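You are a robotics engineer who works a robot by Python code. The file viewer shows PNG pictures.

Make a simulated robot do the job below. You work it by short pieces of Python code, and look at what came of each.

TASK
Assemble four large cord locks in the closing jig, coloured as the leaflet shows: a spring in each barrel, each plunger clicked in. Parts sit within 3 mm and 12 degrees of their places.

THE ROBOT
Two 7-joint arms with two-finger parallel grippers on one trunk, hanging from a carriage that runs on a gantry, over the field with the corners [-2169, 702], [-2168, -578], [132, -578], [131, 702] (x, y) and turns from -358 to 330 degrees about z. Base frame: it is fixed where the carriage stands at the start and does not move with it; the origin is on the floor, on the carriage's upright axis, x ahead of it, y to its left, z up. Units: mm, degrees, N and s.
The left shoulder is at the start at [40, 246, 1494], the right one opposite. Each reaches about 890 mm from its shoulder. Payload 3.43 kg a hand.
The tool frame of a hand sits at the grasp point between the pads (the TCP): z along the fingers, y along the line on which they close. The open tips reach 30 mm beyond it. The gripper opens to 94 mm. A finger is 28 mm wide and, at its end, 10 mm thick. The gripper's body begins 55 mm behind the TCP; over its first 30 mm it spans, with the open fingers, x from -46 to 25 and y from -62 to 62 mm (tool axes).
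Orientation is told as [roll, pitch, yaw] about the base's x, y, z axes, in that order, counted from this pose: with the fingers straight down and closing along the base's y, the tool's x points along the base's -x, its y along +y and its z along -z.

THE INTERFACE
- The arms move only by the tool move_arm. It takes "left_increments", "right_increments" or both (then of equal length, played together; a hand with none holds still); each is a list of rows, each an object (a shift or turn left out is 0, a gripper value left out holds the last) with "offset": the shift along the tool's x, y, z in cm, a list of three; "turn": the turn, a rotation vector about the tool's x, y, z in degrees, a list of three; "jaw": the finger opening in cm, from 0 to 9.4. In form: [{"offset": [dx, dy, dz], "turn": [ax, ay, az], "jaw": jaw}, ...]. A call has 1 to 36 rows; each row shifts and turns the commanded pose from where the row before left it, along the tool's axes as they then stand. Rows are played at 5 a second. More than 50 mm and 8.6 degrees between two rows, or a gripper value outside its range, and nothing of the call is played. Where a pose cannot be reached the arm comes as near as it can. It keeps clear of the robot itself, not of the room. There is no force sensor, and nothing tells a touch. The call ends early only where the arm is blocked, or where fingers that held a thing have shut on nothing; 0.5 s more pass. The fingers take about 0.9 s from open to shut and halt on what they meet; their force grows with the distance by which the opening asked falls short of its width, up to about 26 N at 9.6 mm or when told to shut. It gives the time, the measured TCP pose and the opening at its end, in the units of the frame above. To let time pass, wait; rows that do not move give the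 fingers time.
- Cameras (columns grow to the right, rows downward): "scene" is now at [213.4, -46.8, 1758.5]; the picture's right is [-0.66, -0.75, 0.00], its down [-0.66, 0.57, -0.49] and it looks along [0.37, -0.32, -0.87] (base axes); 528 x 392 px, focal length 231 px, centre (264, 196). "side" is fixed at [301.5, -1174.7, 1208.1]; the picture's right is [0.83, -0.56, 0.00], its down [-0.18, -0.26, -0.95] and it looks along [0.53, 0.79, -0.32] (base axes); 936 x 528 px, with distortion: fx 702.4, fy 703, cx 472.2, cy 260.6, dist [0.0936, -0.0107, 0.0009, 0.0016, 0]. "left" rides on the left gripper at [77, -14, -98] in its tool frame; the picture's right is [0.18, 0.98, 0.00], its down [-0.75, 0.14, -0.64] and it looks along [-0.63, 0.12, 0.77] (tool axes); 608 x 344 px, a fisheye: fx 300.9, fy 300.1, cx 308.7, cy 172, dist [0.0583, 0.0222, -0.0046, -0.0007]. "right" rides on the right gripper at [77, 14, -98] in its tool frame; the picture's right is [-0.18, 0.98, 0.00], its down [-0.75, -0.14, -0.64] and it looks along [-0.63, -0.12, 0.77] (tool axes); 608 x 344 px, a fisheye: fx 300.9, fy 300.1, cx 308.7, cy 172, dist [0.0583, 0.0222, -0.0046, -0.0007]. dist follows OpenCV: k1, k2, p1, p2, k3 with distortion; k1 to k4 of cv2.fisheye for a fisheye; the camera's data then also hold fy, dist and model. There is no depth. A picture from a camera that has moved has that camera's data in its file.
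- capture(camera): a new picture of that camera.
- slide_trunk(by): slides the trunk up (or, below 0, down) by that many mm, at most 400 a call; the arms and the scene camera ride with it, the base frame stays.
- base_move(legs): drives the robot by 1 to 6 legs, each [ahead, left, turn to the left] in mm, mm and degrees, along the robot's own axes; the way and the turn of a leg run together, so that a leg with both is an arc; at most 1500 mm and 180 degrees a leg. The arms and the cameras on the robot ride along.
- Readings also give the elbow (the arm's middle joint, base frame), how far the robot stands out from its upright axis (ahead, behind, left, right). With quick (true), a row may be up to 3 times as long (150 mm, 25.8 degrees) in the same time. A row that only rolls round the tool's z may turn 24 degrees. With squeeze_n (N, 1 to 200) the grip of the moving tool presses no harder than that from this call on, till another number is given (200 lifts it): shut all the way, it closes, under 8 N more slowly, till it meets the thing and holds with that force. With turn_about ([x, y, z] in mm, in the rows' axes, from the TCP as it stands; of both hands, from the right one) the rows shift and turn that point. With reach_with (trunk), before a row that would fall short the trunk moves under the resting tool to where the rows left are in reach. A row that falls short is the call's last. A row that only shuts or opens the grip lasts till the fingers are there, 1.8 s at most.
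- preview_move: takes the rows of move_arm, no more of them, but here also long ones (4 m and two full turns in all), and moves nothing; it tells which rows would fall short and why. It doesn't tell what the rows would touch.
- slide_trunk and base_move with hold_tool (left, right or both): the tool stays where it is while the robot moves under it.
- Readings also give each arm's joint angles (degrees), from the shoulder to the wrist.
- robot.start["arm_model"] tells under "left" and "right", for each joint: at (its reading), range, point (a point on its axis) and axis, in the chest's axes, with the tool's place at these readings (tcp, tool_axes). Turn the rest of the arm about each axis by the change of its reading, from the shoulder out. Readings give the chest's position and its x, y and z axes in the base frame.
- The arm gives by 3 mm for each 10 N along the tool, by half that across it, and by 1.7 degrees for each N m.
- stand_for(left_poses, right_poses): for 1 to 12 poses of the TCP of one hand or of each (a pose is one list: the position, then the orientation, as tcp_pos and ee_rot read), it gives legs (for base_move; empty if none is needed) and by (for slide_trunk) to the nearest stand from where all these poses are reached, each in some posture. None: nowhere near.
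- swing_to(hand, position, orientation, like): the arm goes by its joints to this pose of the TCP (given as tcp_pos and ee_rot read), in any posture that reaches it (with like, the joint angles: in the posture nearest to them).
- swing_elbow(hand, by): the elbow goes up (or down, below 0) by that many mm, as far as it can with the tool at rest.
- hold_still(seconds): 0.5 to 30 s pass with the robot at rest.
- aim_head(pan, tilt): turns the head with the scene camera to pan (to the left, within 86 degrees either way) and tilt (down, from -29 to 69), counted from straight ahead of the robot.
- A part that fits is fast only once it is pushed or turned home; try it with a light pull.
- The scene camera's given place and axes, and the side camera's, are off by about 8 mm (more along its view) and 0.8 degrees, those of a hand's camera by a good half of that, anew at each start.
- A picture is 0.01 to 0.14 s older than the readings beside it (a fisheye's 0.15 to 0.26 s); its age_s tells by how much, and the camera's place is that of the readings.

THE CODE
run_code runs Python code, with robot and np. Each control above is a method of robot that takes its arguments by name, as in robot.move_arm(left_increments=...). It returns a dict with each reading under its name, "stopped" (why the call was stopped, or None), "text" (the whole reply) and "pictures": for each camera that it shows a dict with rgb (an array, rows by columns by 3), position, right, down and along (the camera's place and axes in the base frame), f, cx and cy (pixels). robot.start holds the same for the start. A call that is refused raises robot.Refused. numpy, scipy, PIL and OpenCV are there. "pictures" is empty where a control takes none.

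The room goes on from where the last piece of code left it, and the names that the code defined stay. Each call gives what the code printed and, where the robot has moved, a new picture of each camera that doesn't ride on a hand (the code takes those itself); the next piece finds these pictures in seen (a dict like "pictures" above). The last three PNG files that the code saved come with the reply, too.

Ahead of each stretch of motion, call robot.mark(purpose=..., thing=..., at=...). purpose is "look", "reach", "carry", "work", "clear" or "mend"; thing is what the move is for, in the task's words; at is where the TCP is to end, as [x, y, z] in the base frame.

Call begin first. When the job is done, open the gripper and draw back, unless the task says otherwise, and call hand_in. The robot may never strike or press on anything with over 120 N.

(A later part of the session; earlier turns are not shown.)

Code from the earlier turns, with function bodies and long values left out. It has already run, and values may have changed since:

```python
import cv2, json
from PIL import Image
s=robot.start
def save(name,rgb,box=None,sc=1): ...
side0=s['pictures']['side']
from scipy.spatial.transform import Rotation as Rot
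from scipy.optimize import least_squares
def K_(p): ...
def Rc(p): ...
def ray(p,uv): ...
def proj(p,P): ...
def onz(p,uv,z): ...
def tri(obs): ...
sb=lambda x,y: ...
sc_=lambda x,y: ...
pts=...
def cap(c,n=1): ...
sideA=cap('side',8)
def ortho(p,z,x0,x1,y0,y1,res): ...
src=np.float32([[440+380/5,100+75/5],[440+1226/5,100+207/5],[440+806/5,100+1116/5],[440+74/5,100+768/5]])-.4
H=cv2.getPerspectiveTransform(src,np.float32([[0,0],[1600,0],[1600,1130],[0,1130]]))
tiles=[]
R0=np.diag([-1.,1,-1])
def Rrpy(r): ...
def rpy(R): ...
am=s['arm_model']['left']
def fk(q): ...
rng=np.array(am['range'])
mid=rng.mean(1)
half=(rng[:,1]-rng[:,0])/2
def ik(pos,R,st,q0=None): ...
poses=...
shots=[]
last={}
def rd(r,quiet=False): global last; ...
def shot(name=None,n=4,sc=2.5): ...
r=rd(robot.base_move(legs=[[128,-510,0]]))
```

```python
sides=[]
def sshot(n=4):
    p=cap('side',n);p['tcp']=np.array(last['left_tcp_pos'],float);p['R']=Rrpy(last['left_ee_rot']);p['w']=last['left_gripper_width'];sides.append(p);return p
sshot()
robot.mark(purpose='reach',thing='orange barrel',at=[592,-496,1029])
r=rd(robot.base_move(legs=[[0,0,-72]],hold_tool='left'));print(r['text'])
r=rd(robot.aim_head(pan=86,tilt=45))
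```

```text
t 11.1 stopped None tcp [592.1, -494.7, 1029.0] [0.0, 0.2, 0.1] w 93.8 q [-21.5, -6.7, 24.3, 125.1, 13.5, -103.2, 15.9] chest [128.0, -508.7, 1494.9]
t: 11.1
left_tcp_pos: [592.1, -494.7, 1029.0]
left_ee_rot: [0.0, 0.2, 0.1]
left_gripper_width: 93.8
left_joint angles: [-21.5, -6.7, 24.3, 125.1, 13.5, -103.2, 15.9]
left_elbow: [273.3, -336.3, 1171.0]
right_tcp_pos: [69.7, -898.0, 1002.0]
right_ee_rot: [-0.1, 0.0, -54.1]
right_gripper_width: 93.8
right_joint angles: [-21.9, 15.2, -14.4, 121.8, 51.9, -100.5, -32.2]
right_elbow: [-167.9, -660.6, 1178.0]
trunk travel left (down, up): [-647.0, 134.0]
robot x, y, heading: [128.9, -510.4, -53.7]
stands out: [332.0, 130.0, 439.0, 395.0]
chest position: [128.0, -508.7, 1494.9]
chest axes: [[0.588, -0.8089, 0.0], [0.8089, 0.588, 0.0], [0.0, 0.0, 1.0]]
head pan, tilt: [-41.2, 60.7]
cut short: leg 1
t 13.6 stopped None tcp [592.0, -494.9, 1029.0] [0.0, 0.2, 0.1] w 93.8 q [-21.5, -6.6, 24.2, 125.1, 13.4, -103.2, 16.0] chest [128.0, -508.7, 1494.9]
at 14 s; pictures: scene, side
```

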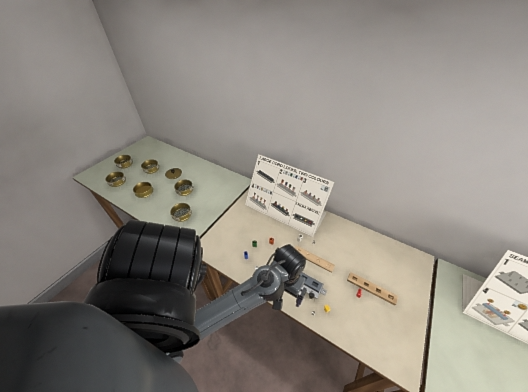

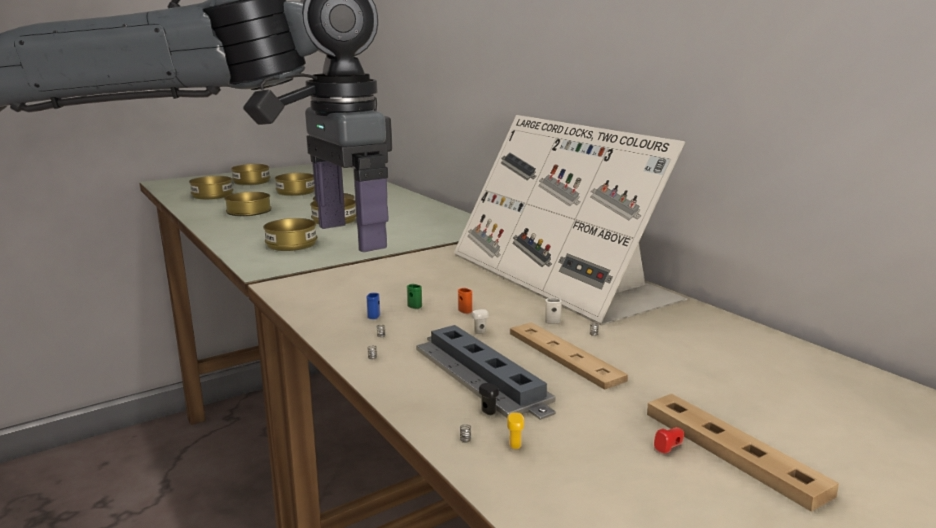

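```python
from scipy.spatial.transform import Slerp
cmd={'p':np.array([592.1,-494.8,1029.0]),'R':Rrpy([0,.2,.1]),'j':94.}
def asR(r):
    if np.isscalar(r): return Rrpy([0,0,r])
    r=np.array(r,float); return r if r.shape==(3,3) else Rrpy(r)
def plan(wps):
    # wps: (pos, R, jaw or None, max step mm)
    p,R,j=cmd['p'].copy(),cmd['R'].copy(),cmd['j'];rows=[]
    for w in wps:
        P=np.array(w[0],float);Q=asR(w[1]);J=j if len(w)<3 or w[2] is None else w[2];st=w[3] if len(w)>3 else 35
        rv=Rot.from_matrix(R.T@Q).as_rotvec(degrees=True)
        n=max(1,int(np.ceil(max(np.linalg.norm(P-p)/st,np.linalg.norm(rv)/8.2))))
        d=(P-p)/n
        for i in range(n):
            row={'offset':[float(x) for x in R.T@d/10],'turn':[float(x) for x in rv/n]}
            if J!=j and i==0: row['jaw']=J/10
            rows.append(row);R=R@Rot.from_rotvec(rv/n,degrees=True).as_matrix()
        p=P;j=J
    return rows,p,R,j
def go(*wps,**kw):
    rows,p,R,j=plan(wps)
    r=rd(robot.move_arm(left_increments=rows,**kw))
    cmd.update(p=p,R=R,j=j)
    print('  err',np.array(r['left_tcp_pos'])-p,Rot.from_matrix(Rrpy(r['left_ee_rot'])@R.T).as_rotvec(degrees=True),'rows',len(rows))
    extra=r['text'].split('head pan')[-1].split('\n')[1:]
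    if extra: print('  ',extra)
    return r
robot.mark(purpose='reach',thing='orange barrel',at=[745,-425,935])
go(([745,-425,935],-30))
p=shot('a.png');sshot();
```

```text
t 15.2 stopped None tcp [745.3, -424.5, 937.2] [-0.1, 0.0, -30.4] w 93.8 q [0.5, 0.3, 50.5, 89.8, -0.4, -90.4, -26.4] chest [127.8, -508.7, 1494.9]
  err [0.3 0.5 2.2] [-0.09  0.05 -0.4 ] rows 6
shot 1 [ 745.3 -424.5  937.2] [-0.1, 0.0, -30.4] 93.8
at 15 s; pictures: scene, side, a.png
```

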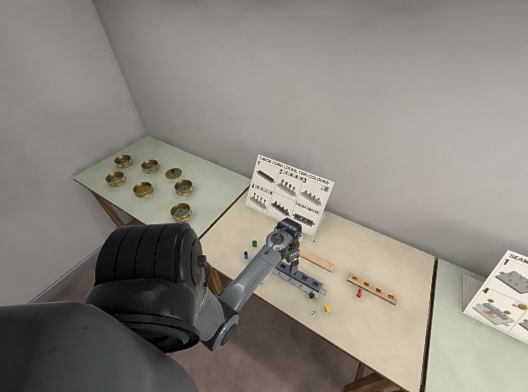

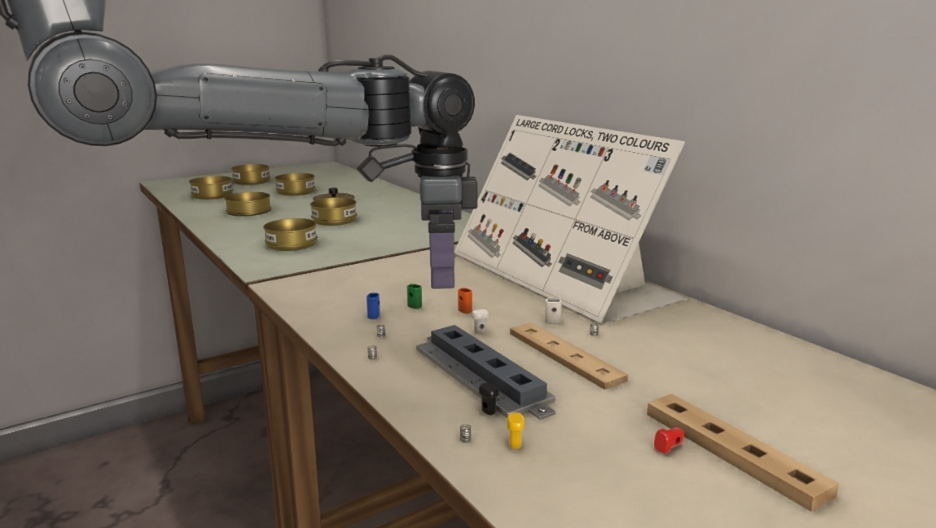

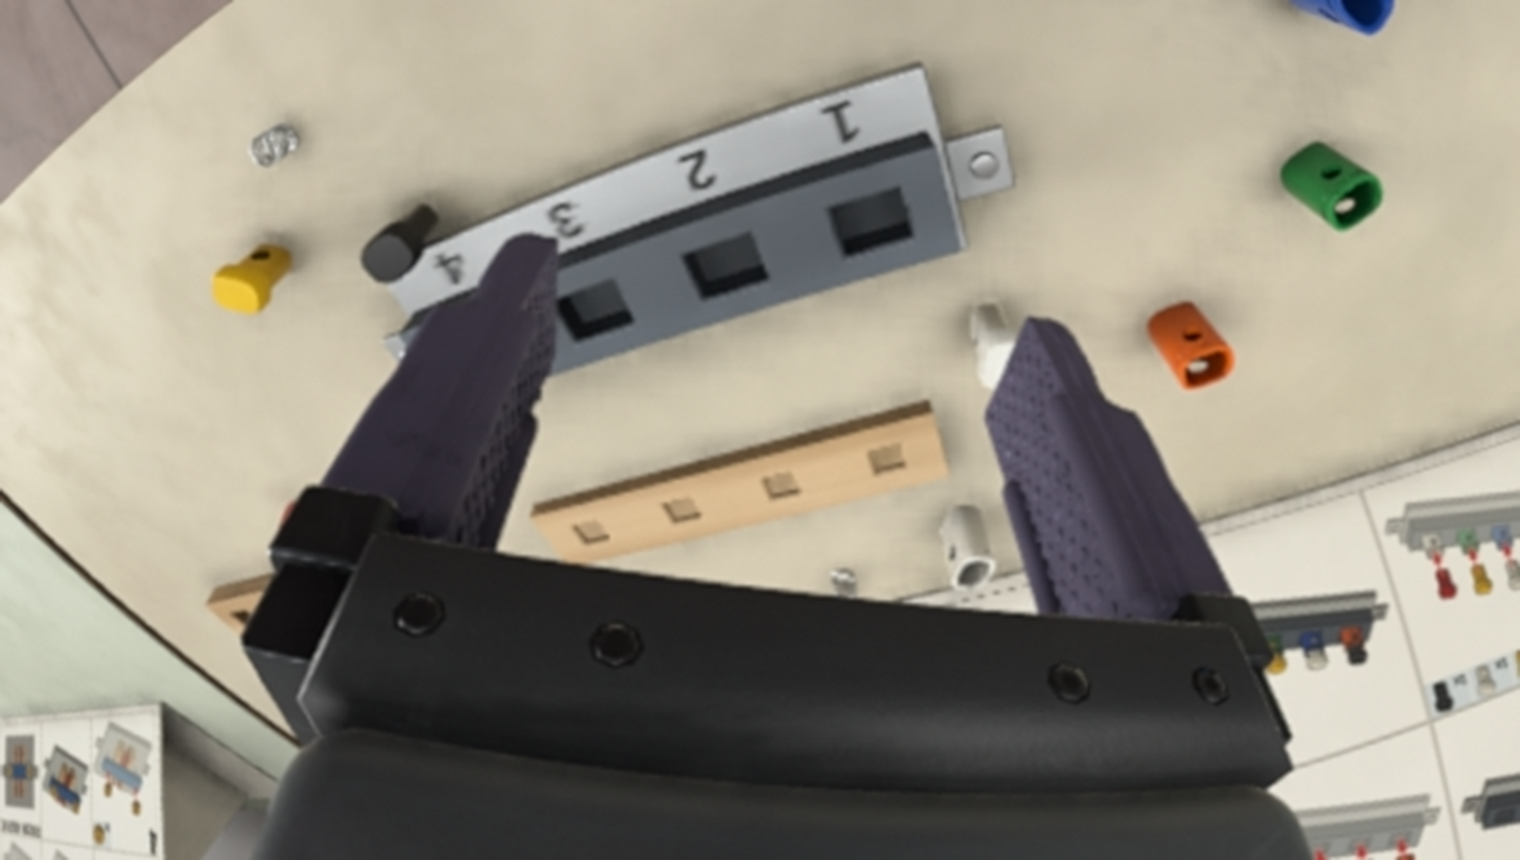

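```python
robot.mark(purpose='reach',thing='orange barrel',at=[855,-320,900])
go(([855,-320,900],-70,44))
rd(robot.slide_trunk(by=-180,hold_tool='left'))
p=shot('a.png');sshot();
for p in shots:
    print(p['R'].T@(p['position']-p['tcp']),(p['R'].T@Rc(p)).T.ravel().round(4).tolist())
```

```text
t 16.6 stopped None tcp [855.3, -320.7, 899.9] [-0.1, 0.0, -70.4] w 43.3 q [8.1, 24.1, 59.2, 52.3, -21.9, -76.3, -57.1] chest [128.0, -508.8, 1494.9]
  err [ 0.3 -0.7 -0.1] [-0.03  0.09 -0.4 ] rows 5
t 19.7 stopped None tcp [856.0, -321.2, 900.2] [0.1, -0.1, -70.2] w 43.3 q [15.8, 18.4, 69.9, 83.9, -28.2, -108.4, -60.0] chest [128.4, -510.1, 1314.3]
shot 2 [ 856.  -321.2  900.2] [0.1, -0.1, -70.2] 43.3
[ 79.57 -12.93 -98.78] [0.1828, 0.9831, 0.002, -0.7534, 0.1413, -0.6422, -0.6316, 0.116, 0.7666]
[ 78.05 -15.93 -96.37] [0.1861, 0.9825, 0.0011, -0.7527, 0.1432, -0.6426, -0.6315, 0.1187, 0.7662]
[ 78.01 -15.36 -98.16] [0.1848, 0.9828, 0.0013, -0.7531, 0.1425, -0.6423, -0.6315, 0.1176, 0.7665]
at 20 s; pictures: scene, side, a.png
```

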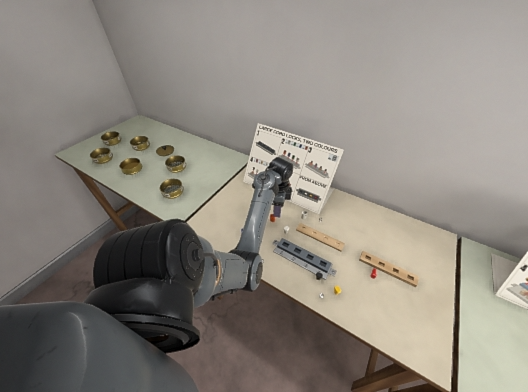

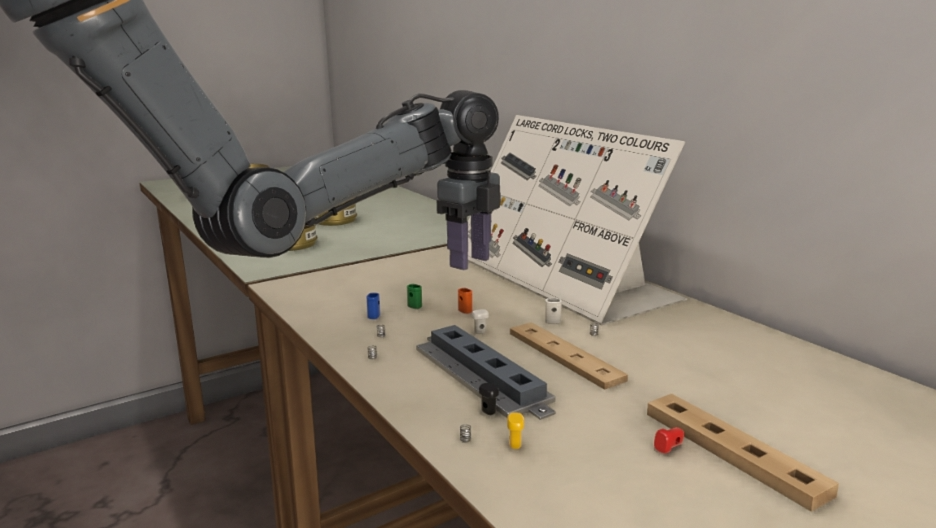

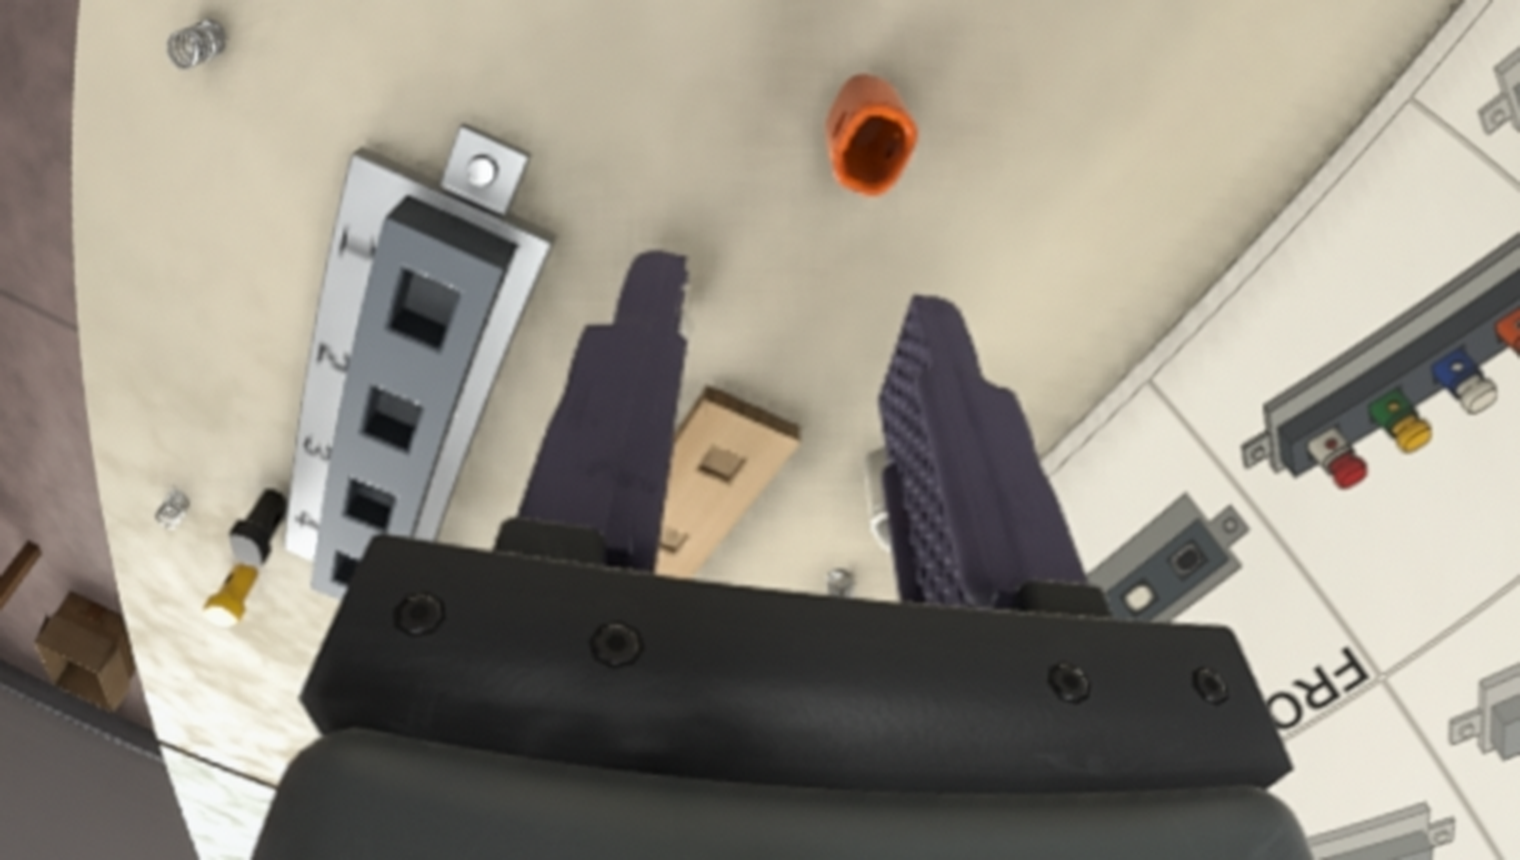

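```python
# nominal mount
t_nom=np.array([76.9,-13.7,-97.7]); R_nom=Rot.from_matrix(np.mean([p['R'].T@Rc(p) for p in shots],0)).as_matrix()
def campose(p,he,d=np.zeros(6),src='tcp'):
    T,R=toolpose(p,d,src)
    Rcam=R@Rot.from_rotvec(he[3:],degrees=True).as_matrix()@R_nom
    q=dict(p);q['position']=T+R@(t_nom+he[:3]);q['right'],q['down'],q['along']=Rcam.T;return q
def toolpose(p,d=np.zeros(6),src='tcp'):
    Rk=Rot.from_matrix(Rc(p)@R_nom.T).as_matrix();Tk=p['position']-Rk@t_nom
    if src=='tcp': T,R=p['tcp'],p['R']
    elif src=='cam': T,R=Tk,Rk
    else: T=(Tk+p['tcp'])/2;R=Rot.from_matrix((Rk+p['R'])/2).as_matrix()
    return T+d[:3],Rot.from_rotvec(d[3:],degrees=True).as_matrix()@R
def sidepose(p,d):
    q=dict(p);q['position']=side0['position']+d[:3]
    q['right'],q['down'],q['along']=(Rot.from_rotvec(d[3:],degrees=True).as_matrix()@Rc(side0)).T;return q
# jig: x,y,z,yaw,pitch,px,py,a,b,h1,c,d
def jigpt(J,name):
    x,y,z,yaw,pit,px,py,a,b,h1,c,d=J
    k,sx,sy=name
    if k=='T': l=[sx*a,sy*b,0]
    elif k=='B': l=[-c if sx<0 else d,sy*b,-h1]
    else: l=[sx*px,(2.5-k)*pit+sy*py,0]
    cs,sn=np.cos(np.radians(yaw)),np.sin(np.radians(yaw))
    return np.array([x+cs*l[0]-sn*l[1],y+sn*l[0]+cs*l[1],z+l[2]])
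h25=lambda x,y:((x+.5)/2.5-.5,(y+.5)/2.5-.5)
O={1:{(1,-1,-1):(827,207),(1,-1,1):(901,187),(1,1,1):(914,236),(1,1,-1):(842,256),(2,-1,-1):(682,253),(2,-1,1):(752,233),(2,1,1):(769,278),(2,1,-1):(701,298),(3,-1,1):(618,279),(3,1,1):(635,321),(3,1,-1):(575,340),('T',-1,1):(937,146),('T',1,1):(962,247),('B',-1,1):(921,65)},
2:{(1,-1,1):(403,267),(1,1,1):(462,289),(1,1,-1):(443,352),(1,-1,-1):(387,329),(2,-1,1):(371,384),(2,1,1):(423,406),(2,1,-1):(410,452),(2,-1,-1):(361,430),(3,-1,1):(351,478),(3,1,1):(396,499),(3,1,-1):(387,533),(3,-1,-1):(344,512),('T',-1,1):(387,218),('T',1,1):(507,266),('B',-1,1):(355,152),('B',1,1):(551,239)},
0:{('T',-1,1):(936,416),('T',1,1):(917,467),('T',1,-1):(562,417),('T',-1,-1):(562,363),('B',-1,1):(951,367),('B',-1,-1):(565,309)}}
OS={('T',-1,1):(366,287),('T',1,1):(459,261),('T',1,-1):(827,493),('T',-1,-1):(723,530),('B',-1,1):(305,345),('B',1,-1):(862,548)}
J0=np.array([785,-490,801,0,52,9.7,11.7,20,104,18,41,28.])
for src in('tcp','cam'):
    def f(x):
        J,he,sd,D=x[:12],x[12:18],x[18:24],x[24:].reshape(-1,6);r=[]
        for i,o in O.items():
            c=campose(shots[i],he,D[i],src);r+=list(((proj(c,[jigpt(J,k) for k in o])-[h25(*v) for v in o.values()])/.4).ravel())
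        r+=list(((proj(sidepose(side0,sd),[jigpt(J,k) for k in OS])-[sb(*v) for v in OS.values()])/.5).ravel())
        return np.r_[r,he[:3]/3,he[3:]/.35,sd[:3]/7,sd[3:]/.6,(D/[.7,.7,.7,.1,.1,.1]).ravel()]
    res=least_squares(f,np.r_[J0,np.zeros(12+18)]);x=res.x
    print(src,res.cost,'\n',x[:12],'\n',x[12:18],x[18:24],'\n',x[24:].reshape(-1,6))
J,he,sd=x[:12],x[12:18],x[18:24]
save('a.png',shots[1]['rgb'],(150,80,470,230),4.5)
save('b.png',shots[2]['rgb'],(210,20,420,190),6)
```

```text
tcp 225.30744263171826 
 [ 774.8  -479.18  808.21   -0.78   51.52    9.55   12.62   19.13  105.64   20.85   40.82   28.06] 
 [ 6.43 -3.53 -1.28 -0.42 -0.94  0.48] [ 6.25 14.68 -6.75  0.75 -0.03  0.15] 
 [[ 0.25 -0.89  0.48 -0.03 -0.08 -0.13]
 [-0.47  1.03  1.   -0.03 -0.    0.16]
 [ 0.16 -0.29 -1.41  0.04 -0.09 -0.07]]
cam 231.45274451365447 
 [ 772.54 -479.34  806.49   -0.84   51.68    9.6    12.66   19.23  106.08   20.93   41.09   28.24] 
 [ 6.56 -2.87 -1.36 -0.38 -0.75  0.57] [ 3.83 12.34 -7.25  0.79  0.06  0.18] 
 [[ 0.35 -1.15  0.26 -0.08 -0.07 -0.13]
 [-0.52  1.51  1.58 -0.01 -0.01  0.16]
 [ 0.13 -0.48 -1.77  0.05 -0.1  -0.07]]
at 20 s; pictures: a.png, b.png
```

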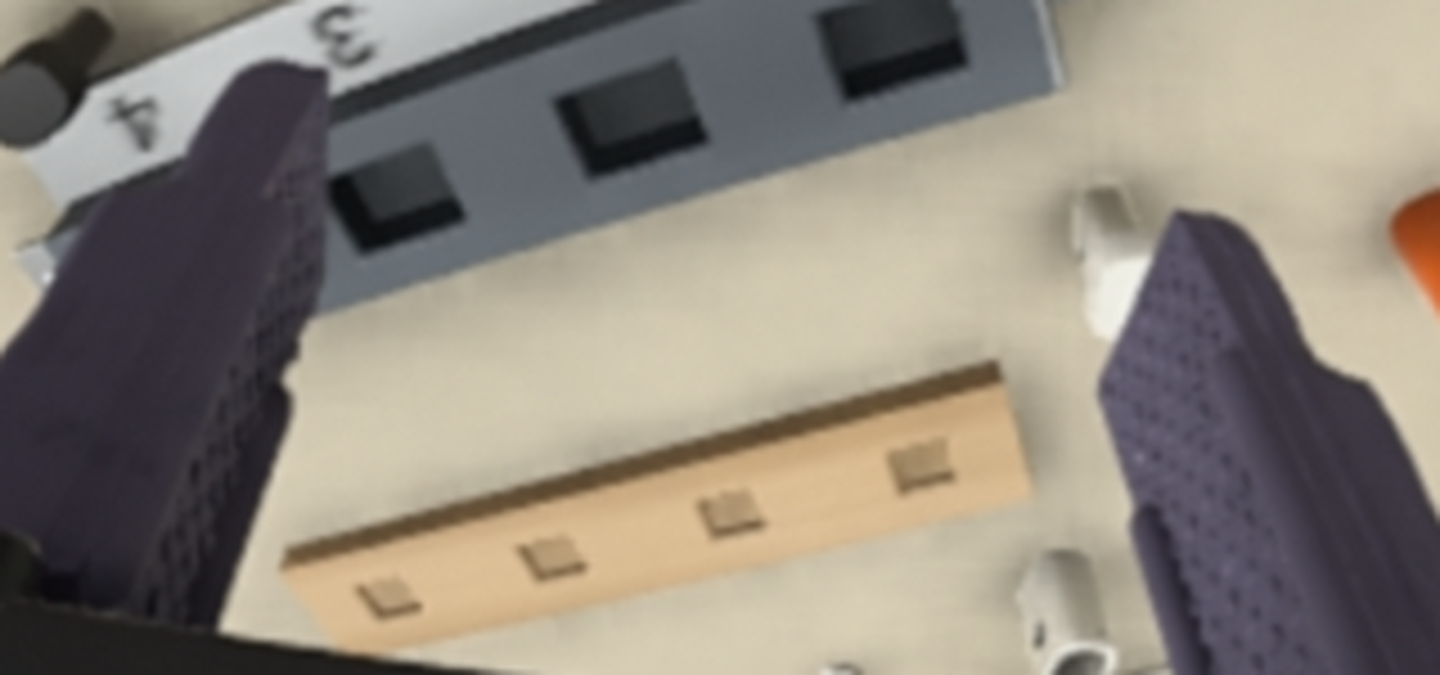

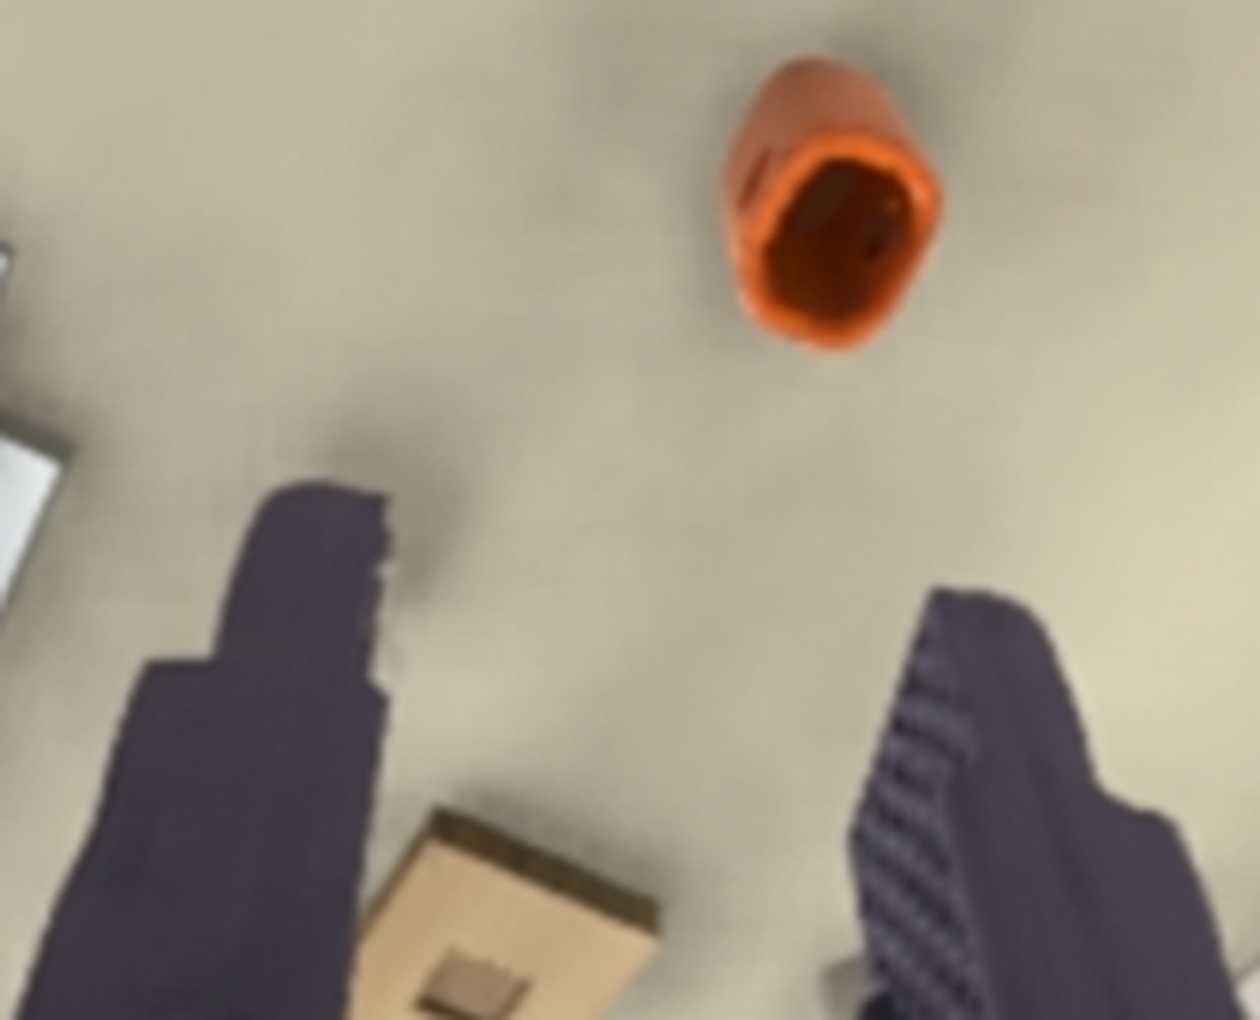

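```python
cr=lambda x0,y0,sc:(lambda x,y:(x0+(x+.5)/sc-.5,y0+(y+.5)/sc-.5))
c1=cr(150,80,4.5);c2=cr(210,20,6)
FT=[((1,-46.9),c1(327,71)),((1,46.9),c1(1177,211)),((-1,46.9),c1(1099,388)),((1,-21.65),c2(387,494)),((1,21.65),c2(933,589)),((-1,21.65),c2(850,845))]
def toolcam(he,p=None):
    q=dict(shots[0] if p is None else p);q['position']=t_nom+he[:3];q['right'],q['down'],q['along']=(Rot.from_rotvec(he[3:],degrees=True).as_matrix()@R_nom).T;return q
for h in (np.zeros(6),he):
    print(np.array([proj(toolcam(h),[14*a,y,30])-uv for (a,y),uv in FT]).T)
def jigpt(J,name):
    x,y,z,yaw,pit,px,py,a,b,h1,c,d,b2=J
    k,sx,sy=name
    if k=='T': l=[sx*a,sy*b,0]
    elif k=='B': l=[-c if sx<0 else d,sy*b2,-h1]
    else: l=[sx*px,(2.5-k)*pit+sy*py,0]
    cs,sn=np.cos(np.radians(yaw)),np.sin(np.radians(yaw))
    return np.array([x+cs*l[0]-sn*l[1],y+sn*l[0]+cs*l[1],z+l[2]])
J0=np.array([785,-490,801,0,52,9.7,11.7,20,104,18,41,28.,108])
for src in('tcp','cam'):
    def f(x):
        J,he,sd,D=x[:13],x[13:19],x[19:25],x[25:].reshape(-1,6);r=[]
        for i,o in O.items():
            c=campose(shots[i],he,D[i],src);r+=list(((proj(c,[jigpt(J,k) for k in o])-[h25(*v) for v in o.values()])/.4).ravel())
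        r+=list(((proj(sidepose(side0,sd),[jigpt(J,k) for k in OS])-[sb(*v) for v in OS.values()])/.5).ravel())
        r+=list(np.array([proj(toolcam(he),[14*a,y,30])-uv for (a,y),uv in FT]).ravel()/1.)
        return np.r_[r,he[:3]/3,he[3:]/.35,sd[:3]/7,sd[3:]/.6,(D/[.7,.7,.7,.1,.1,.1]).ravel()]
    res=least_squares(f,np.r_[J0,np.zeros(12+18)]);x=res.x
    print(src,res.cost,'\n',x[:13],'\n',x[13:19],x[19:25],'\n',x[25:].reshape(-1,6)); print(res.fun[:-30].round(1))
    if src=='tcp': J,he,sd=x[:13],x[13:19],x[19:25]
```

```text
[[-7.93 -6.01 -7.01 -6.76 -7.8  -8.44]
 [-7.53 -6.53 -2.81 -6.7  -7.31 -4.43]]
[[-1.64 -5.53 -5.78 -1.84 -5.75 -5.76]
 [ 1.07 -1.28  0.37  1.24 -0.98 -0.38]]
tcp 89.16940213605665 
 [ 773.98 -480.76  803.99   -0.7    51.29    9.53   12.56   19.16  103.89   19.17   40.65   27.86  107.95] 
 [ 3.35 -4.41  1.27 -0.33 -0.35  0.53] [ 2.75 15.16 -3.5   0.5   0.3  -0.14] 
 [[ 0.6  -0.78  0.75 -0.03 -0.09 -0.1 ]
 [-0.92  0.67  0.03 -0.01  0.03  0.13]
 [ 0.28 -0.04 -0.75  0.07 -0.07 -0.05]]
[-0.6  0.4 -0.6 -1.9  0.4 -0.7  1.1  0.1 -0.1  1.2 -0.7 -1.9  1.5  0.2  2.2  1.4 -4.5 -1.1  1.6  0.   1.5  1.3 -0.7 -0.1 -0.8  1.   0.5 -0.2  2.1
 -0.4 -0.4  2.7 -2.  -0.7  0.7 -1.   2.   0.6  0.2  0.  -1.1  0.5  0.5  2.6  0.7 -1.1  0.5 -3.7 -0.7 -1.3 -0.1  2.5  0.4 -3.  -2.2  1.7 -0.4 -1.
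  0.4  1.2  1.4  1.3 -0.4 -0.7 -0.2  0.1  0.5 -0.5 -0.9  1.  -1.4 -0.3 -0.3 -0.7 -0.1 -0.2  0.5  0.2  0.7 -0.6  1.2  0.9 -1.9  0.4  0.2  0.   0.5
 -1.1 -0.6  1.5  1.5  0.5 -0.4 -1.2 -1.2  0.6]
cam 91.4797562481492 
 [ 771.71 -481.33  802.78   -0.71   51.38    9.56   12.59   19.23  104.17   19.19   40.86   28.    108.29] 
 [ 2.95 -4.24  0.94 -0.28 -0.14  0.58] [ 0.77 12.88 -3.66  0.52  0.37 -0.1 ] 
 [[ 0.68 -1.05  0.49 -0.08 -0.08 -0.1 ]
 [-1.01  1.21  0.6   0.01  0.03  0.13]
 [ 0.33 -0.29 -1.05  0.08 -0.09 -0.06]]
[-0.6  0.3 -0.6 -1.9  0.4 -0.6  1.1  0.2 -0.2  1.1 -0.7 -1.9  1.4  0.3  2.1  1.5 -4.6 -1.1  1.5  0.2  1.3  1.4 -0.5 -0.3 -0.6  1.1  0.8 -0.6  2.1
 -0.2 -0.6  2.8 -2.1 -0.8  0.8 -1.   2.1  0.5  0.1 -0.1 -1.1  0.4  0.5  2.5  0.7 -1.2  0.4 -3.8 -0.7 -1.3 -0.1  2.5  0.7 -3.  -2.4  1.6 -0.2 -0.8
  0.2  1.3  1.   1.  -0.5 -0.7 -0.   0.3  0.6 -0.5 -1.1  0.8 -1.4 -0.2 -0.3 -0.7 -0.1 -0.2  0.5  0.2  0.5 -0.5  1.1  0.9 -1.7  0.4  0.2  0.   0.4
 -1.2 -0.6  1.6  1.4  0.5 -0.5 -1.2 -1.2  0.7]
at 20 s; pictures: none, as the robot has not moved
```

```python
from scipy.ndimage import map_coordinates, gaussian_filter1d
from scipy.spatial import ConvexHull
def Rz(a):
    c,s_=np.cos(np.radians(a)),np.sin(np.radians(a));return np.array([[c,-s_,0],[s_,c,0],[0,0,1]])
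def rv(v): return cv2.Rodrigues(np.radians(np.array(v,float)))[0]
V={'jig':np.array(J[:4]),'jd':np.array(J[4:]),'he':he.copy(),'sd':sd.copy(),'tz':np.array([778.]),
   'bar':np.array([12,9,35,2.8,.2,9.7,6.7]), # a,b,H,n,rim,ai,bi
   'plu':np.array([9,6,34,2.8,12,9,9]), # stem a,b,H,n,cap a,b,cap h
   'spr':np.array([5.5,17]),'eb':np.array([0.,0.])}
def sup(a,b,n,t):
    c,s_=np.cos(t),np.sin(t);r=(abs(c)**n+abs(s_)**n)**(-1/n);return a*r*c,b*r*s_
def rings(kind,V):
    if kind=='bar':
        a,b,H,n,e,ai,bi=V['bar'];return np.array([[a-.3,b-.3,0,n],[a,b,.5,n],[a+e,b+e,H-.4,n],[a+e-.3,b+e-.3,H,n],[ai,bi,H,n]])
    if kind=='plu':
        a,b,H,n,ca,cb,ch=V['plu'];return np.array([[a-.7,b-.7,0,n],[a,b,1,n],[a,b,H-ch,n],[ca-.3,cb-.3,H-ch,n],[ca,cb,H-ch+.5,n],[ca,cb,H-2,n],[ca-1.5,cb-1.5,H,n]])
    if kind=='spr':
        r,H=V['spr'];return np.array([[r,r,.5,2],[r,r,H-.5,2]])
HULLS={'bar':[[0,1,2,3]],'plu':[[0,1,2],[3,4,5,6]],'spr':[[0,1]]}
def ringpts(kind,V,ri,t):
    g=rings(kind,V)[ri];x,y=sup(g[...,0],g[...,1],g[...,3],t);return np.stack([x,y,g[...,2]+0*x],-1)
# part instances: name -> kind; V[name] = (x,y,yaw) on the table, or 6 numbers (x,y,z,rx,ry,yaw); names with '@' are in the tool frame
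KIND={}
def ppose(name,V):
    v=V[name]
    if len(v)==3: return np.array([v[0],v[1],V['tz'][0]]),Rz(v[2])
    R=Rz(v[5])@rv([0,v[4],0])@rv([v[3],0,0])
    if name.startswith('@'): R=R0@rv([v[3],v[4],0])@Rz(v[5])
    return np.array(v[:3]),R
def addp(name,kind,v): KIND[name]=kind;V[name]=np.array(v,float)
def getcam(view,V,tool=False):
    k,i=view
    if k=='h':
        if tool: return toolcam(V['he'],shots[i])
        return campose(shots[i],V['he'],V.get('D%d'%i,np.zeros(6)),SRC)
    return sidepose(sides[i],V['sd'])
SRC='tcp'
def findedge(img,uv,nr,r,thr=6):
    ts=np.arange(-r-1.5,r+1.51,.25);tg=np.c_[-nr[:,1],nr[:,0]];prof=0
    for o in(-.7,0,.7):
        P=uv[:,None]+nr[:,None]*ts[None,:,None]+tg[:,None]*o
        prof=prof+np.stack([map_coordinates(img[c],[P[...,1],P[...,0]],order=3,prefilter=False,mode='nearest') for c in range(3)],-1)/3
    g=np.linalg.norm(gaussian_filter1d(prof,2,axis=1,order=1),axis=2)*4
    pk=np.zeros_like(g,bool);pk[:,1:-1]=(g[:,1:-1]>g[:,:-2])&(g[:,1:-1]>=g[:,2:]);pk&=abs(ts)[None]<=r
    sc=np.where(pk&(g>thr),np.sqrt(g)*np.exp(-.5*(ts/(r*.8))**2)[None],0);k=sc.argmax(1);ii=np.arange(len(k));ok=sc[ii,k]>0
    k=np.clip(k,1,len(ts)-2);a,b,c=g[ii,k-1],g[ii,k],g[ii,k+1];d=ts[k]+.25*.5*(a-c)/np.minimum(a-2*b+c,-1e-6)
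    L=prof.mean(2);sg=np.tanh(2*(L[ii,np.minimum(k+6,len(ts)-1)]-L[ii,np.maximum(k-6,0)])/(L[ii,k]+10))
    return uv+nr*d[:,None],ok,b,sg
from scipy.ndimage import spline_filter
def spl(p):
    if 'spl' not in p: p['spl']=[spline_filter(np.asarray(p['rgb'],float)[...,c],3) for c in range(3)]
    return p['spl']
def box(x0,x1,y0,y1,z0,z1,n=4): return np.array(np.meshgrid(np.linspace(x0,x1,n),np.linspace(y0,y1,n),np.linspace(z0,z1,n))).reshape(3,-1).T
def fill(m,uv): cv2.fillConvexPoly(m,cv2.convexHull(np.round(np.clip(uv,-3000,3000)*16).astype(np.int32)),1,shift=4)
def gripmask(view,V):
    p=shots[view[1]] if view[0]=='h' else sides[view[1]];m=np.zeros(p['rgb'].shape[:2],np.uint8);w=p['w']/2
    B=[box(-14,14,s_*w,s_*(w+11),0,30) for s_ in(-1,1)]+[box(-15,15,s_*w,s_*(w+17),-45,5) for s_ in(-1,1)]
    if view[0]=='h':
        c=getcam(view,V,True)
        for b in B: fill(m,proj(c,b))
        cv2.fillPoly(m,[np.array([[150,212],[300,237],[494,249],[520,308],[550,344],[95,344],[118,278]])],1)
    else:
        c=getcam(view,V)
        for b in B+[box(-46,25,-62,62,-140,-40),box(40,100,-35,10,-125,-80)]: fill(m,proj(c,b@p['R'].T+p['tcp']))
    return cv2.dilate(m,np.ones((7,7),np.uint8))
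TT=np.linspace(0,2*np.pi,72,endpoint=False)
def partmask(name,view,V,shape,hulls=None):
    m=np.zeros(shape,np.uint8);c=getcam(view,V,name[0]=='@' and view[0]=='h');T,R=ppose(name,V)
    if name[0]=='@' and view[0]=='s': p=sides[view[1]];T,R=p['R']@T+p['tcp'],p['R']@R
    if (T-c['position'])@c['along']<10: return m
    for h in hulls or HULLS[KIND[name]]: fill(m,proj(c,ringpts(KIND[name],V,np.repeat(h,72),np.tile(TT,len(h)))@R.T+T))
    return m
def jigP(V,A,B,s_):
    Jv=np.r_[V['jig'],V['jd']];C=np.array([jigpt(Jv,k) for k in JC]);return C[A]*(1-s_[:,None])+C[B]*s_[:,None]
JC=[(k,a,b) for k in('T','B',1,2,3,4) for a,b in((-1,-1),(1,-1),(1,1),(-1,1))]
VIEWS={} # view -> dict(parts=[...fit], occ=[...only hide], jig=True)
def inimg(uv,m):
    H,W=m.shape;ok=(uv[:,0]>4)&(uv[:,0]<W-5)&(uv[:,1]>4)&(uv[:,1]<H-5)
    return ok&(m[np.clip(np.round(uv[:,1]).astype(int),0,H-1),np.clip(np.round(uv[:,0]).astype(int),0,W-1)]==0)
def assoc(view,V,r):
    cfg=VIEWS[view];p=shots[view[1]] if view[0]=='h' else sides[view[1]];img=spl(p);gm=gripmask(view,V);c=getcam(view,V);out=[]
    names=cfg.get('parts',[])+cfg.get('occ',[]);pm={n:cv2.dilate(partmask(n,view,V,gm.shape),np.ones((5,5),np.uint8)) for n in names}
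    def dist(n):
        T,R=ppose(n,V);T=T+R[:,2]*25
        if n[0]=='@': T=p['R']@T+p['tcp']
        return np.linalg.norm(T-c['position'])
    if cfg.get('jig',True):
        m=gm.copy()
        for n in names: m|=pm[n]
        C=np.array([jigpt(np.r_[V['jig'],V['jd']],k) for k in JC]);cu=proj(c,C);A=[];B=[];S=[]
        for g in range(6):
            for e in range(4):
                a,b=4*g+e,4*g+(e+1)%4;L=np.linalg.norm(cu[a]-cu[b])
                if L<6 or L>2000: continue
                ss=np.linspace(2.5/L,1-2.5/L,max(2,int(L/(5 if g<2 else 3))));A+=[a]*len(ss);B+=[b]*len(ss);S+=list(ss)
        A,B,S=np.array(A),np.array(B),np.array(S);uv=proj(c,jigP(V,A,B,S));tg=proj(c,jigP(V,A,B,S+.001))-uv;tg/=np.linalg.norm(tg,axis=1)[:,None];nr=np.c_[tg[:,1],-tg[:,0]]
        mb=np.zeros_like(m)
        for y0 in np.arange(0,1,.125):
            q=np.array([C[0]*(1-t)+C[3]*t for t in(y0,y0+.125)]+[C[1]*(1-t)+C[2]*t for t in(y0,y0+.125)]);fill(mb,proj(c,np.r_[q,q-[0,0,V['jd'][5]]]))
        mb=cv2.dilate(mb,np.ones((7,7),np.uint8))
        ok=inimg(uv,m)&((A//4!=1)|inimg(uv,mb));e,ok2,st,sg=findedge(img,uv,nr,r);ok&=ok2
        wt=np.where(A//4==1,.4,1.)*np.minimum(1,st/20)
        out.append(dict(view=view,name='jig',A=A[ok],B=B[ok],S=S[ok],e=e[ok],nr=nr[ok],w=wt[ok],sg=sg[ok]))
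    for n in cfg.get('parts',[]):
        kind=KIND[n];T,R=ppose(n,V);cc=getcam(view,V,n[0]=='@');m=gm.copy()
        for o in names:
            if o!=n and dist(o)<dist(n): m|=pm[o]
        Q=[];NR=[]
        for h in HULLS[kind]:
            ri=np.repeat(h,72);t=np.tile(TT,len(h));uv=proj(cc,ringpts(kind,V,ri,t)@R.T+T);vs=ConvexHull(uv).vertices;nx=np.roll(vs,-1)
            L=np.linalg.norm(uv[nx]-uv[vs],axis=1);cum=np.r_[0,np.cumsum(L)];ss=np.arange(0,cum[-1],2.);k=np.searchsorted(cum,ss,'right')-1;fr=(ss-cum[k])/L[k]
            q=np.c_[ri[vs[k]],t[vs[k]],ri[nx[k]],t[nx[k]],fr];tg=(uv[nx[k]]-uv[vs[k]])/L[k][:,None];u=uv[vs[k]]+tg*(fr*L[k])[:,None]
            ok=np.ones(len(q),bool)
            for h2 in HULLS[kind]:
                if h2!=h: ok&=inimg(u,cv2.dilate(partmask(n,view,V,gm.shape,[h2]),np.ones((3,3),np.uint8)))
            Q.append(q[ok]);NR.append(np.c_[tg[:,1],-tg[:,0]][ok])
        if kind=='bar' and view[0]=='h' and cfg.get('mouth',True):
            t=TT[::2];ri=np.full(36,4);uv=proj(cc,ringpts(kind,V,ri,t)@R.T+T);tg=proj(cc,ringpts(kind,V,ri,t+.01)@R.T+T)-uv;tg/=np.linalg.norm(tg,axis=1)[:,None]
            if np.ptp(uv,axis=0).max()>18: Q.append(np.c_[ri,t,ri,t,0*t]);NR.append(np.c_[tg[:,1],-tg[:,0]])
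        Q=np.vstack(Q);nr=np.vstack(NR);P=partP(n,V,Q);uv=proj(cc,P);ok=inimg(uv,m)
        if n in ZMIN: ok&=P[:,2]>ZMIN[n]
        e,ok2,st,sg=findedge(img,uv,nr,r);ok&=ok2
        out.append(dict(view=view,name=n,Q=Q[ok],e=e[ok],nr=nr[ok],w=np.minimum(1,st/25)[ok]*(.5 if kind=='spr' else 1),sg=sg[ok]))
    return [o for o in out if len(o['e'])>2]
ZMIN={}
def partP(n,V,Q):
    T,R=ppose(n,V);k=KIND[n];f=Q[:,4:5]
    return (ringpts(k,V,Q[:,0].astype(int),Q[:,1])*(1-f)+ringpts(k,V,Q[:,2].astype(int),Q[:,3])*f)@R.T+T
def resid(o,V,cams):
    key=(o['view'],o['name'][0]=='@')
    if key not in cams: cams[key]=getcam(o['view'],V,key[1])
    P=jigP(V,o['A'],o['B'],o['S']) if o['name']=='jig' else partP(o['name'],V,o['Q'])
    return ((proj(cams[key],P)-o['e'])*o['nr']).sum(1)+V['eb'][0 if o['view'][0]=='h' else 1]*o['sg']
def overlay(view,name,boxx=None,sc=3,obs=None):
    p=shots[view[1]] if view[0]=='h' else sides[view[1]];H,W=p['rgb'].shape[:2];x0,y0,x1,y1=boxx or (0,0,W,H)
    im=np.clip(cv2.resize(np.asarray(p['rgb'],np.float32)[y0:y1,x0:x1],None,fx=sc,fy=sc,interpolation=cv2.INTER_CUBIC),0,255).astype(np.uint8)
    for o in obs or assoc(view,V,4):
        if o['view']!=view: continue
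        P=jigP(V,o['A'],o['B'],o['S']) if o['name']=='jig' else partP(o['name'],V,o['Q'])
        for u in proj(getcam(view,V,o['name'][0]=='@'),P): cv2.circle(im,tuple(int(round(a*16)) for a in((u-[x0,y0]+.5)*sc-.5)),24,(0,255,255),-1,cv2.LINE_AA,4)
    if name: Image.fromarray(im).save(name)
    return im
# first places from the side picture and hand pictures
cS=sidepose(side0,sd);cH=[getcam(('h',i),V) for i in range(3)]
init={'bo':[(cS,sb(500,163)),(cH[1],h25(1190,346)),(cH[2],h25(869,128))],'bg':[(cS,sb(298,146)),(cH[1],h25(1331,186))],'bb':[(cS,sb(134,185)),(cH[0],h25(1168,423))],'bw':[(cS,sb(854,203)),(cH[1],h25(966,547))],
'pw':[(cS,sb(562,247)),(cH[0],h25(902,517))],'pk':[(cS,sb(595,557)),(cH[1],h25(403,238)),(cH[2],h25(260,527))],'py':[(cS,sb(703,686)),(cH[1],h25(256,275)),(cH[2],h25(233,592))],
's1':[(cS,sb(163,284)),(cH[2],h25(197,43))],'s2':[(cS,sb(129,369)),(cH[0],h25(1013,282))],'s3':[(cS,sb(501,693)),(cH[0],h25(548,198)),(cH[1],h25(275,145))],'s4':[(cS,sb(1016,278)),(cH[1],h25(844,584)),(cH[2],h25(839,583))]}
X0={}
for k,o in init.items(): X0[k],e=tri(o);print(k,X0[k],e)
```

```text
bo [ 867.46 -293.4   798.77] [array([ 0.3, -0.6]), array([ 0. , -2.6]), array([1.4, 2.4])]
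bg [ 812.99 -230.52  797.85] [array([ 1. , -0.4]), array([ 0.3, -1.7])]
bb [ 741.23 -222.61  793.95] [array([-0.6,  0.3]), array([-0.3,  0.6])]
bw [ 954.29 -405.74  799.15] [array([ 0.5, -0.7]), array([-0.1, -1. ])]
pw [ 845.94 -367.63  793.58] [array([ 0.2, -0.2]), array([ 0.1, -0.2])]
pk [ 722.62 -564.25  796.05] [array([ 0.5, -0.5]), array([-0.7,  0.3]), array([ 0., -1.])]
py [ 707.76 -635.34  795.28] [array([ 0.5, -0.5]), array([-0.6, -0.1]), array([ 0.2, -0.6])]
s1 [ 691.46 -347.05  810.83] [array([-1. , -0.2]), array([1.6, 1.4])]
s2 [ 673.1  -356.38  786.69] [array([-0.7,  0.3]), array([-0.4,  0.7])]
s3 [ 668.59 -596.07  785.73] [array([0.3, 0.4]), array([-0.1,  1.2]), array([-0.5, -1.4])]
s4 [ 974.55 -472.14  786.63] [array([ 0.3, -0.2]), array([ 0.3, -1.5]), array([0.3, 1.4])]
at 20 s; pictures: none, as the robot has not moved
```

```python
import time
X0['s1']=onz(cS,sb(163,284),786.5)
# yaw = direction of the long axis = tool yaw for the grasp
for k,y in dict(bo=-81,bg=-67,bb=-143,bw=-35).items(): addp(k,'bar',[*X0[k][:2],y])
for k,y in dict(pw=-14,pk=-82,py=-128).items(): addp(k,'plu',[*X0[k][:2],y])
for k in('s1','s2','s3','s4'): addp(k,'spr',[*X0[k][:2],0])
sideA.update(tcp=np.array([463.1,14.8,1029.5]),R=R0,w=93.8);sides.append(sideA);iA=len(sides)-1
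VIEWS[('s',iA)]=dict(parts=['bo','bg','bb','bw','pw','pk','py','s1','s2','s3','s4'])
VIEWS[('h',0)]=dict(parts=['bo','bb','pw','pk','py','s2','s3'])
VIEWS[('h',1)]=dict(parts=['bo','bg','bb','bw','pw','pk','py','s3'])
VIEWS[('h',2)]=dict(parts=['bo','pk','py','s2','s3'])
PRI={'he':(np.zeros(6),np.array([3,3,3,.35,.35,.35])),'sd':(np.zeros(6),np.array([7,7,7,.6,.6,.6])),'bar':(V['bar'].copy(),np.array([2,2,3,.5,.3,2,2])),'plu':(V['plu'].copy(),np.array([2,2,3,.5,2,2,2])),'spr':(V['spr'].copy(),np.array([1,3.])),'eb':(np.zeros(2),np.array([.3,.3]))}
DS=np.array([.6,.6,.6,.1,.1,.1])
EXTRA=[]
def ftres(V): return np.array([proj(toolcam(V['he']),[14*a,y,30])-uv for (a,y),uv in FT]).ravel()/1.
EXTRA.append((['he'],ftres))
def deps(o):
    d=['eb']+(['he']+([] if o['name'][0]=='@' else ['D%d'%o['view'][1]]) if o['view'][0]=='h' else ['sd'])
    return d+(['jig','jd'] if o['name']=='jig' else [o['name'],KIND[o['name']],'tz'])
def fit(free,views,rs=(4,2.5,1.5),it=3,sig=.5,pri={},show=True):
    for k in free:
        if k[0]=='D': V.setdefault(k,np.zeros(6));PRI.setdefault(k,(np.zeros(6),DS))
    off={};n=0
    for k in free: off[k]=n;n+=len(V[k])
    P={k:pri.get(k,PRI.get(k,(V[k].copy(),np.full(len(V[k]),20.)))) for k in free}
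    for r in rs:
        obs=[o for v in views for o in assoc(v,V,r)]
        for _ in range(it):
            cams={};R_=[resid(o,V,cams) for o in obs];W=[np.sqrt(o['w']/(1+(x/(r*.3))**2))/sig for o,x in zip(obs,R_)]
            E=[fn(V) for d,fn in EXTRA];idx=np.cumsum([0]+[len(x) for x in R_+E]);Jm=np.zeros((idx[-1],n))
            for k in free:
                oi=[i for i,o in enumerate(obs) if k in deps(o)]
                for j in range(len(V[k])):
                    V[k][j]+=1e-3;cams={}
                    for i in oi: Jm[idx[i]:idx[i+1],off[k]+j]=(resid(obs[i],V,cams)-R_[i])/1e-3*W[i]
                    for i,(d,fn) in enumerate(EXTRA):
                        if k in d: Jm[idx[len(obs)+i]:idx[len(obs)+i+1],off[k]+j]=(fn(V)-E[i])/1e-3
                    V[k][j]-=1e-3
            rr=np.concatenate([x*w for x,w in zip(R_,W)]+E);ps=np.concatenate([P[k][1] for k in free]);pm=np.concatenate([V[k]-P[k][0] for k in free])
            A=Jm.T@Jm+np.diag(1/ps**2);dx=-np.linalg.solve(A,Jm.T@rr+pm/ps**2)
            for k in free: V[k]=V[k]+dx[off[k]:off[k]+len(V[k])]
    sdv=np.sqrt(np.diag(np.linalg.inv(A)))
    if show:
        print('median px',np.median(abs(np.concatenate(R_))).round(3),'n',len(rr))
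        for k in free:
            if show is True or k in show: print(' ',k,V[k],'+-',sdv[off[k]:off[k]+len(V[k])])
    return obs
t0=time.time()
PARTS=list(KIND)
obs=fit(['jig','jd','he','sd','tz','bar','plu','spr','eb','D0','D1','D2']+PARTS,list(VIEWS),rs=(5,4,3,2,1.5))
print(time.time()-t0)
overlay(('h',1),'a.png',(60,0,580,250),3,obs);overlay(('h',2),'b.png',(40,0,400,260),4,obs);overlay(('s',iA),'c.png',(350,270,620,460),5,obs);
```

```text
median px 0.173 n 1760
  jig [ 772.73 -482.58  803.24   -0.65] +- [0.55 0.47 0.85 0.15]
  jd [ 51.76   9.6   12.46  19.81 104.43  18.78  40.69  28.27 108.6 ] +- [0.13 0.07 0.08 0.07 0.26 0.23 0.14 0.19 0.32]
  he [ 2.62 -3.5   0.28  0.06  0.07  0.6 ] +- [0.46 0.38 0.7  0.08 0.09 0.14]
  sd [-0.49 12.38  0.01  0.24  0.25 -0.15] +- [2.38 2.11 1.56 0.06 0.07 0.15]
  tz [778.06] +- [0.89]
  bar [11.67  8.19 35.13  3.11 -0.13  9.62  7.72] +- [0.11 0.13 0.21 0.13 0.1  0.12 0.1 ]
  plu [ 8.11  5.77 33.06  3.05 11.32  8.57  8.81] +- [0.16 0.1  0.21 0.17 0.17 0.1  0.45]
  spr [ 5.98 15.73] +- [0.09 0.28]
  eb [-0.02  0.  ] +- [0.05 0.04]
  D0 [ 0.92 -0.24  0.39 -0.04 -0.04 -0.25] +- [0.52 0.53 0.48 0.08 0.08 0.07]
  D1 [-1.46 -0.25 -0.33 -0.01  0.06  0.3 ] +- [0.39 0.4  0.4  0.07 0.08 0.06]
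  D2 [ 0.56  0.42 -0.06  0.04 -0.05 -0.07] +- [0.52 0.52 0.45 0.08 0.09 0.06]
  bo [ 867.24 -293.18  -84.  ] +- [0.72 0.58 0.95]
  bg [ 810.79 -230.77  -66.53] +- [0.76 0.66 1.68]
  bb [ 738.42 -228.69 -137.63] +- [0.74 0.69 1.57]
  bw [ 953.46 -405.65  -41.94] +- [0.83 0.67 2.62]
  pw [ 840.96 -373.46  -12.54] +- [0.65 0.51 2.55]
  pk [ 721.44 -565.42  -77.5 ] +- [0.63 0.57 1.38]
  py [ 706.38 -636.69 -129.13] +- [0.75 0.71 1.69]
  s1 [ 714.39 -301.29    1.01] +- [ 0.84  1.2  19.7 ]
  s2 [ 672.42 -358.65   -1.21] +- [ 0.61  0.55 16.17]
  s3 [ 667.37 -598.12    0.72] +- [ 0.71  0.68 17.95]
  s4 [ 973.14 -475.16    0.71] +- [ 1.31  1.24 19.97]
2.817328929901123
at 20 s; pictures: a.png, b.png, c.png
```

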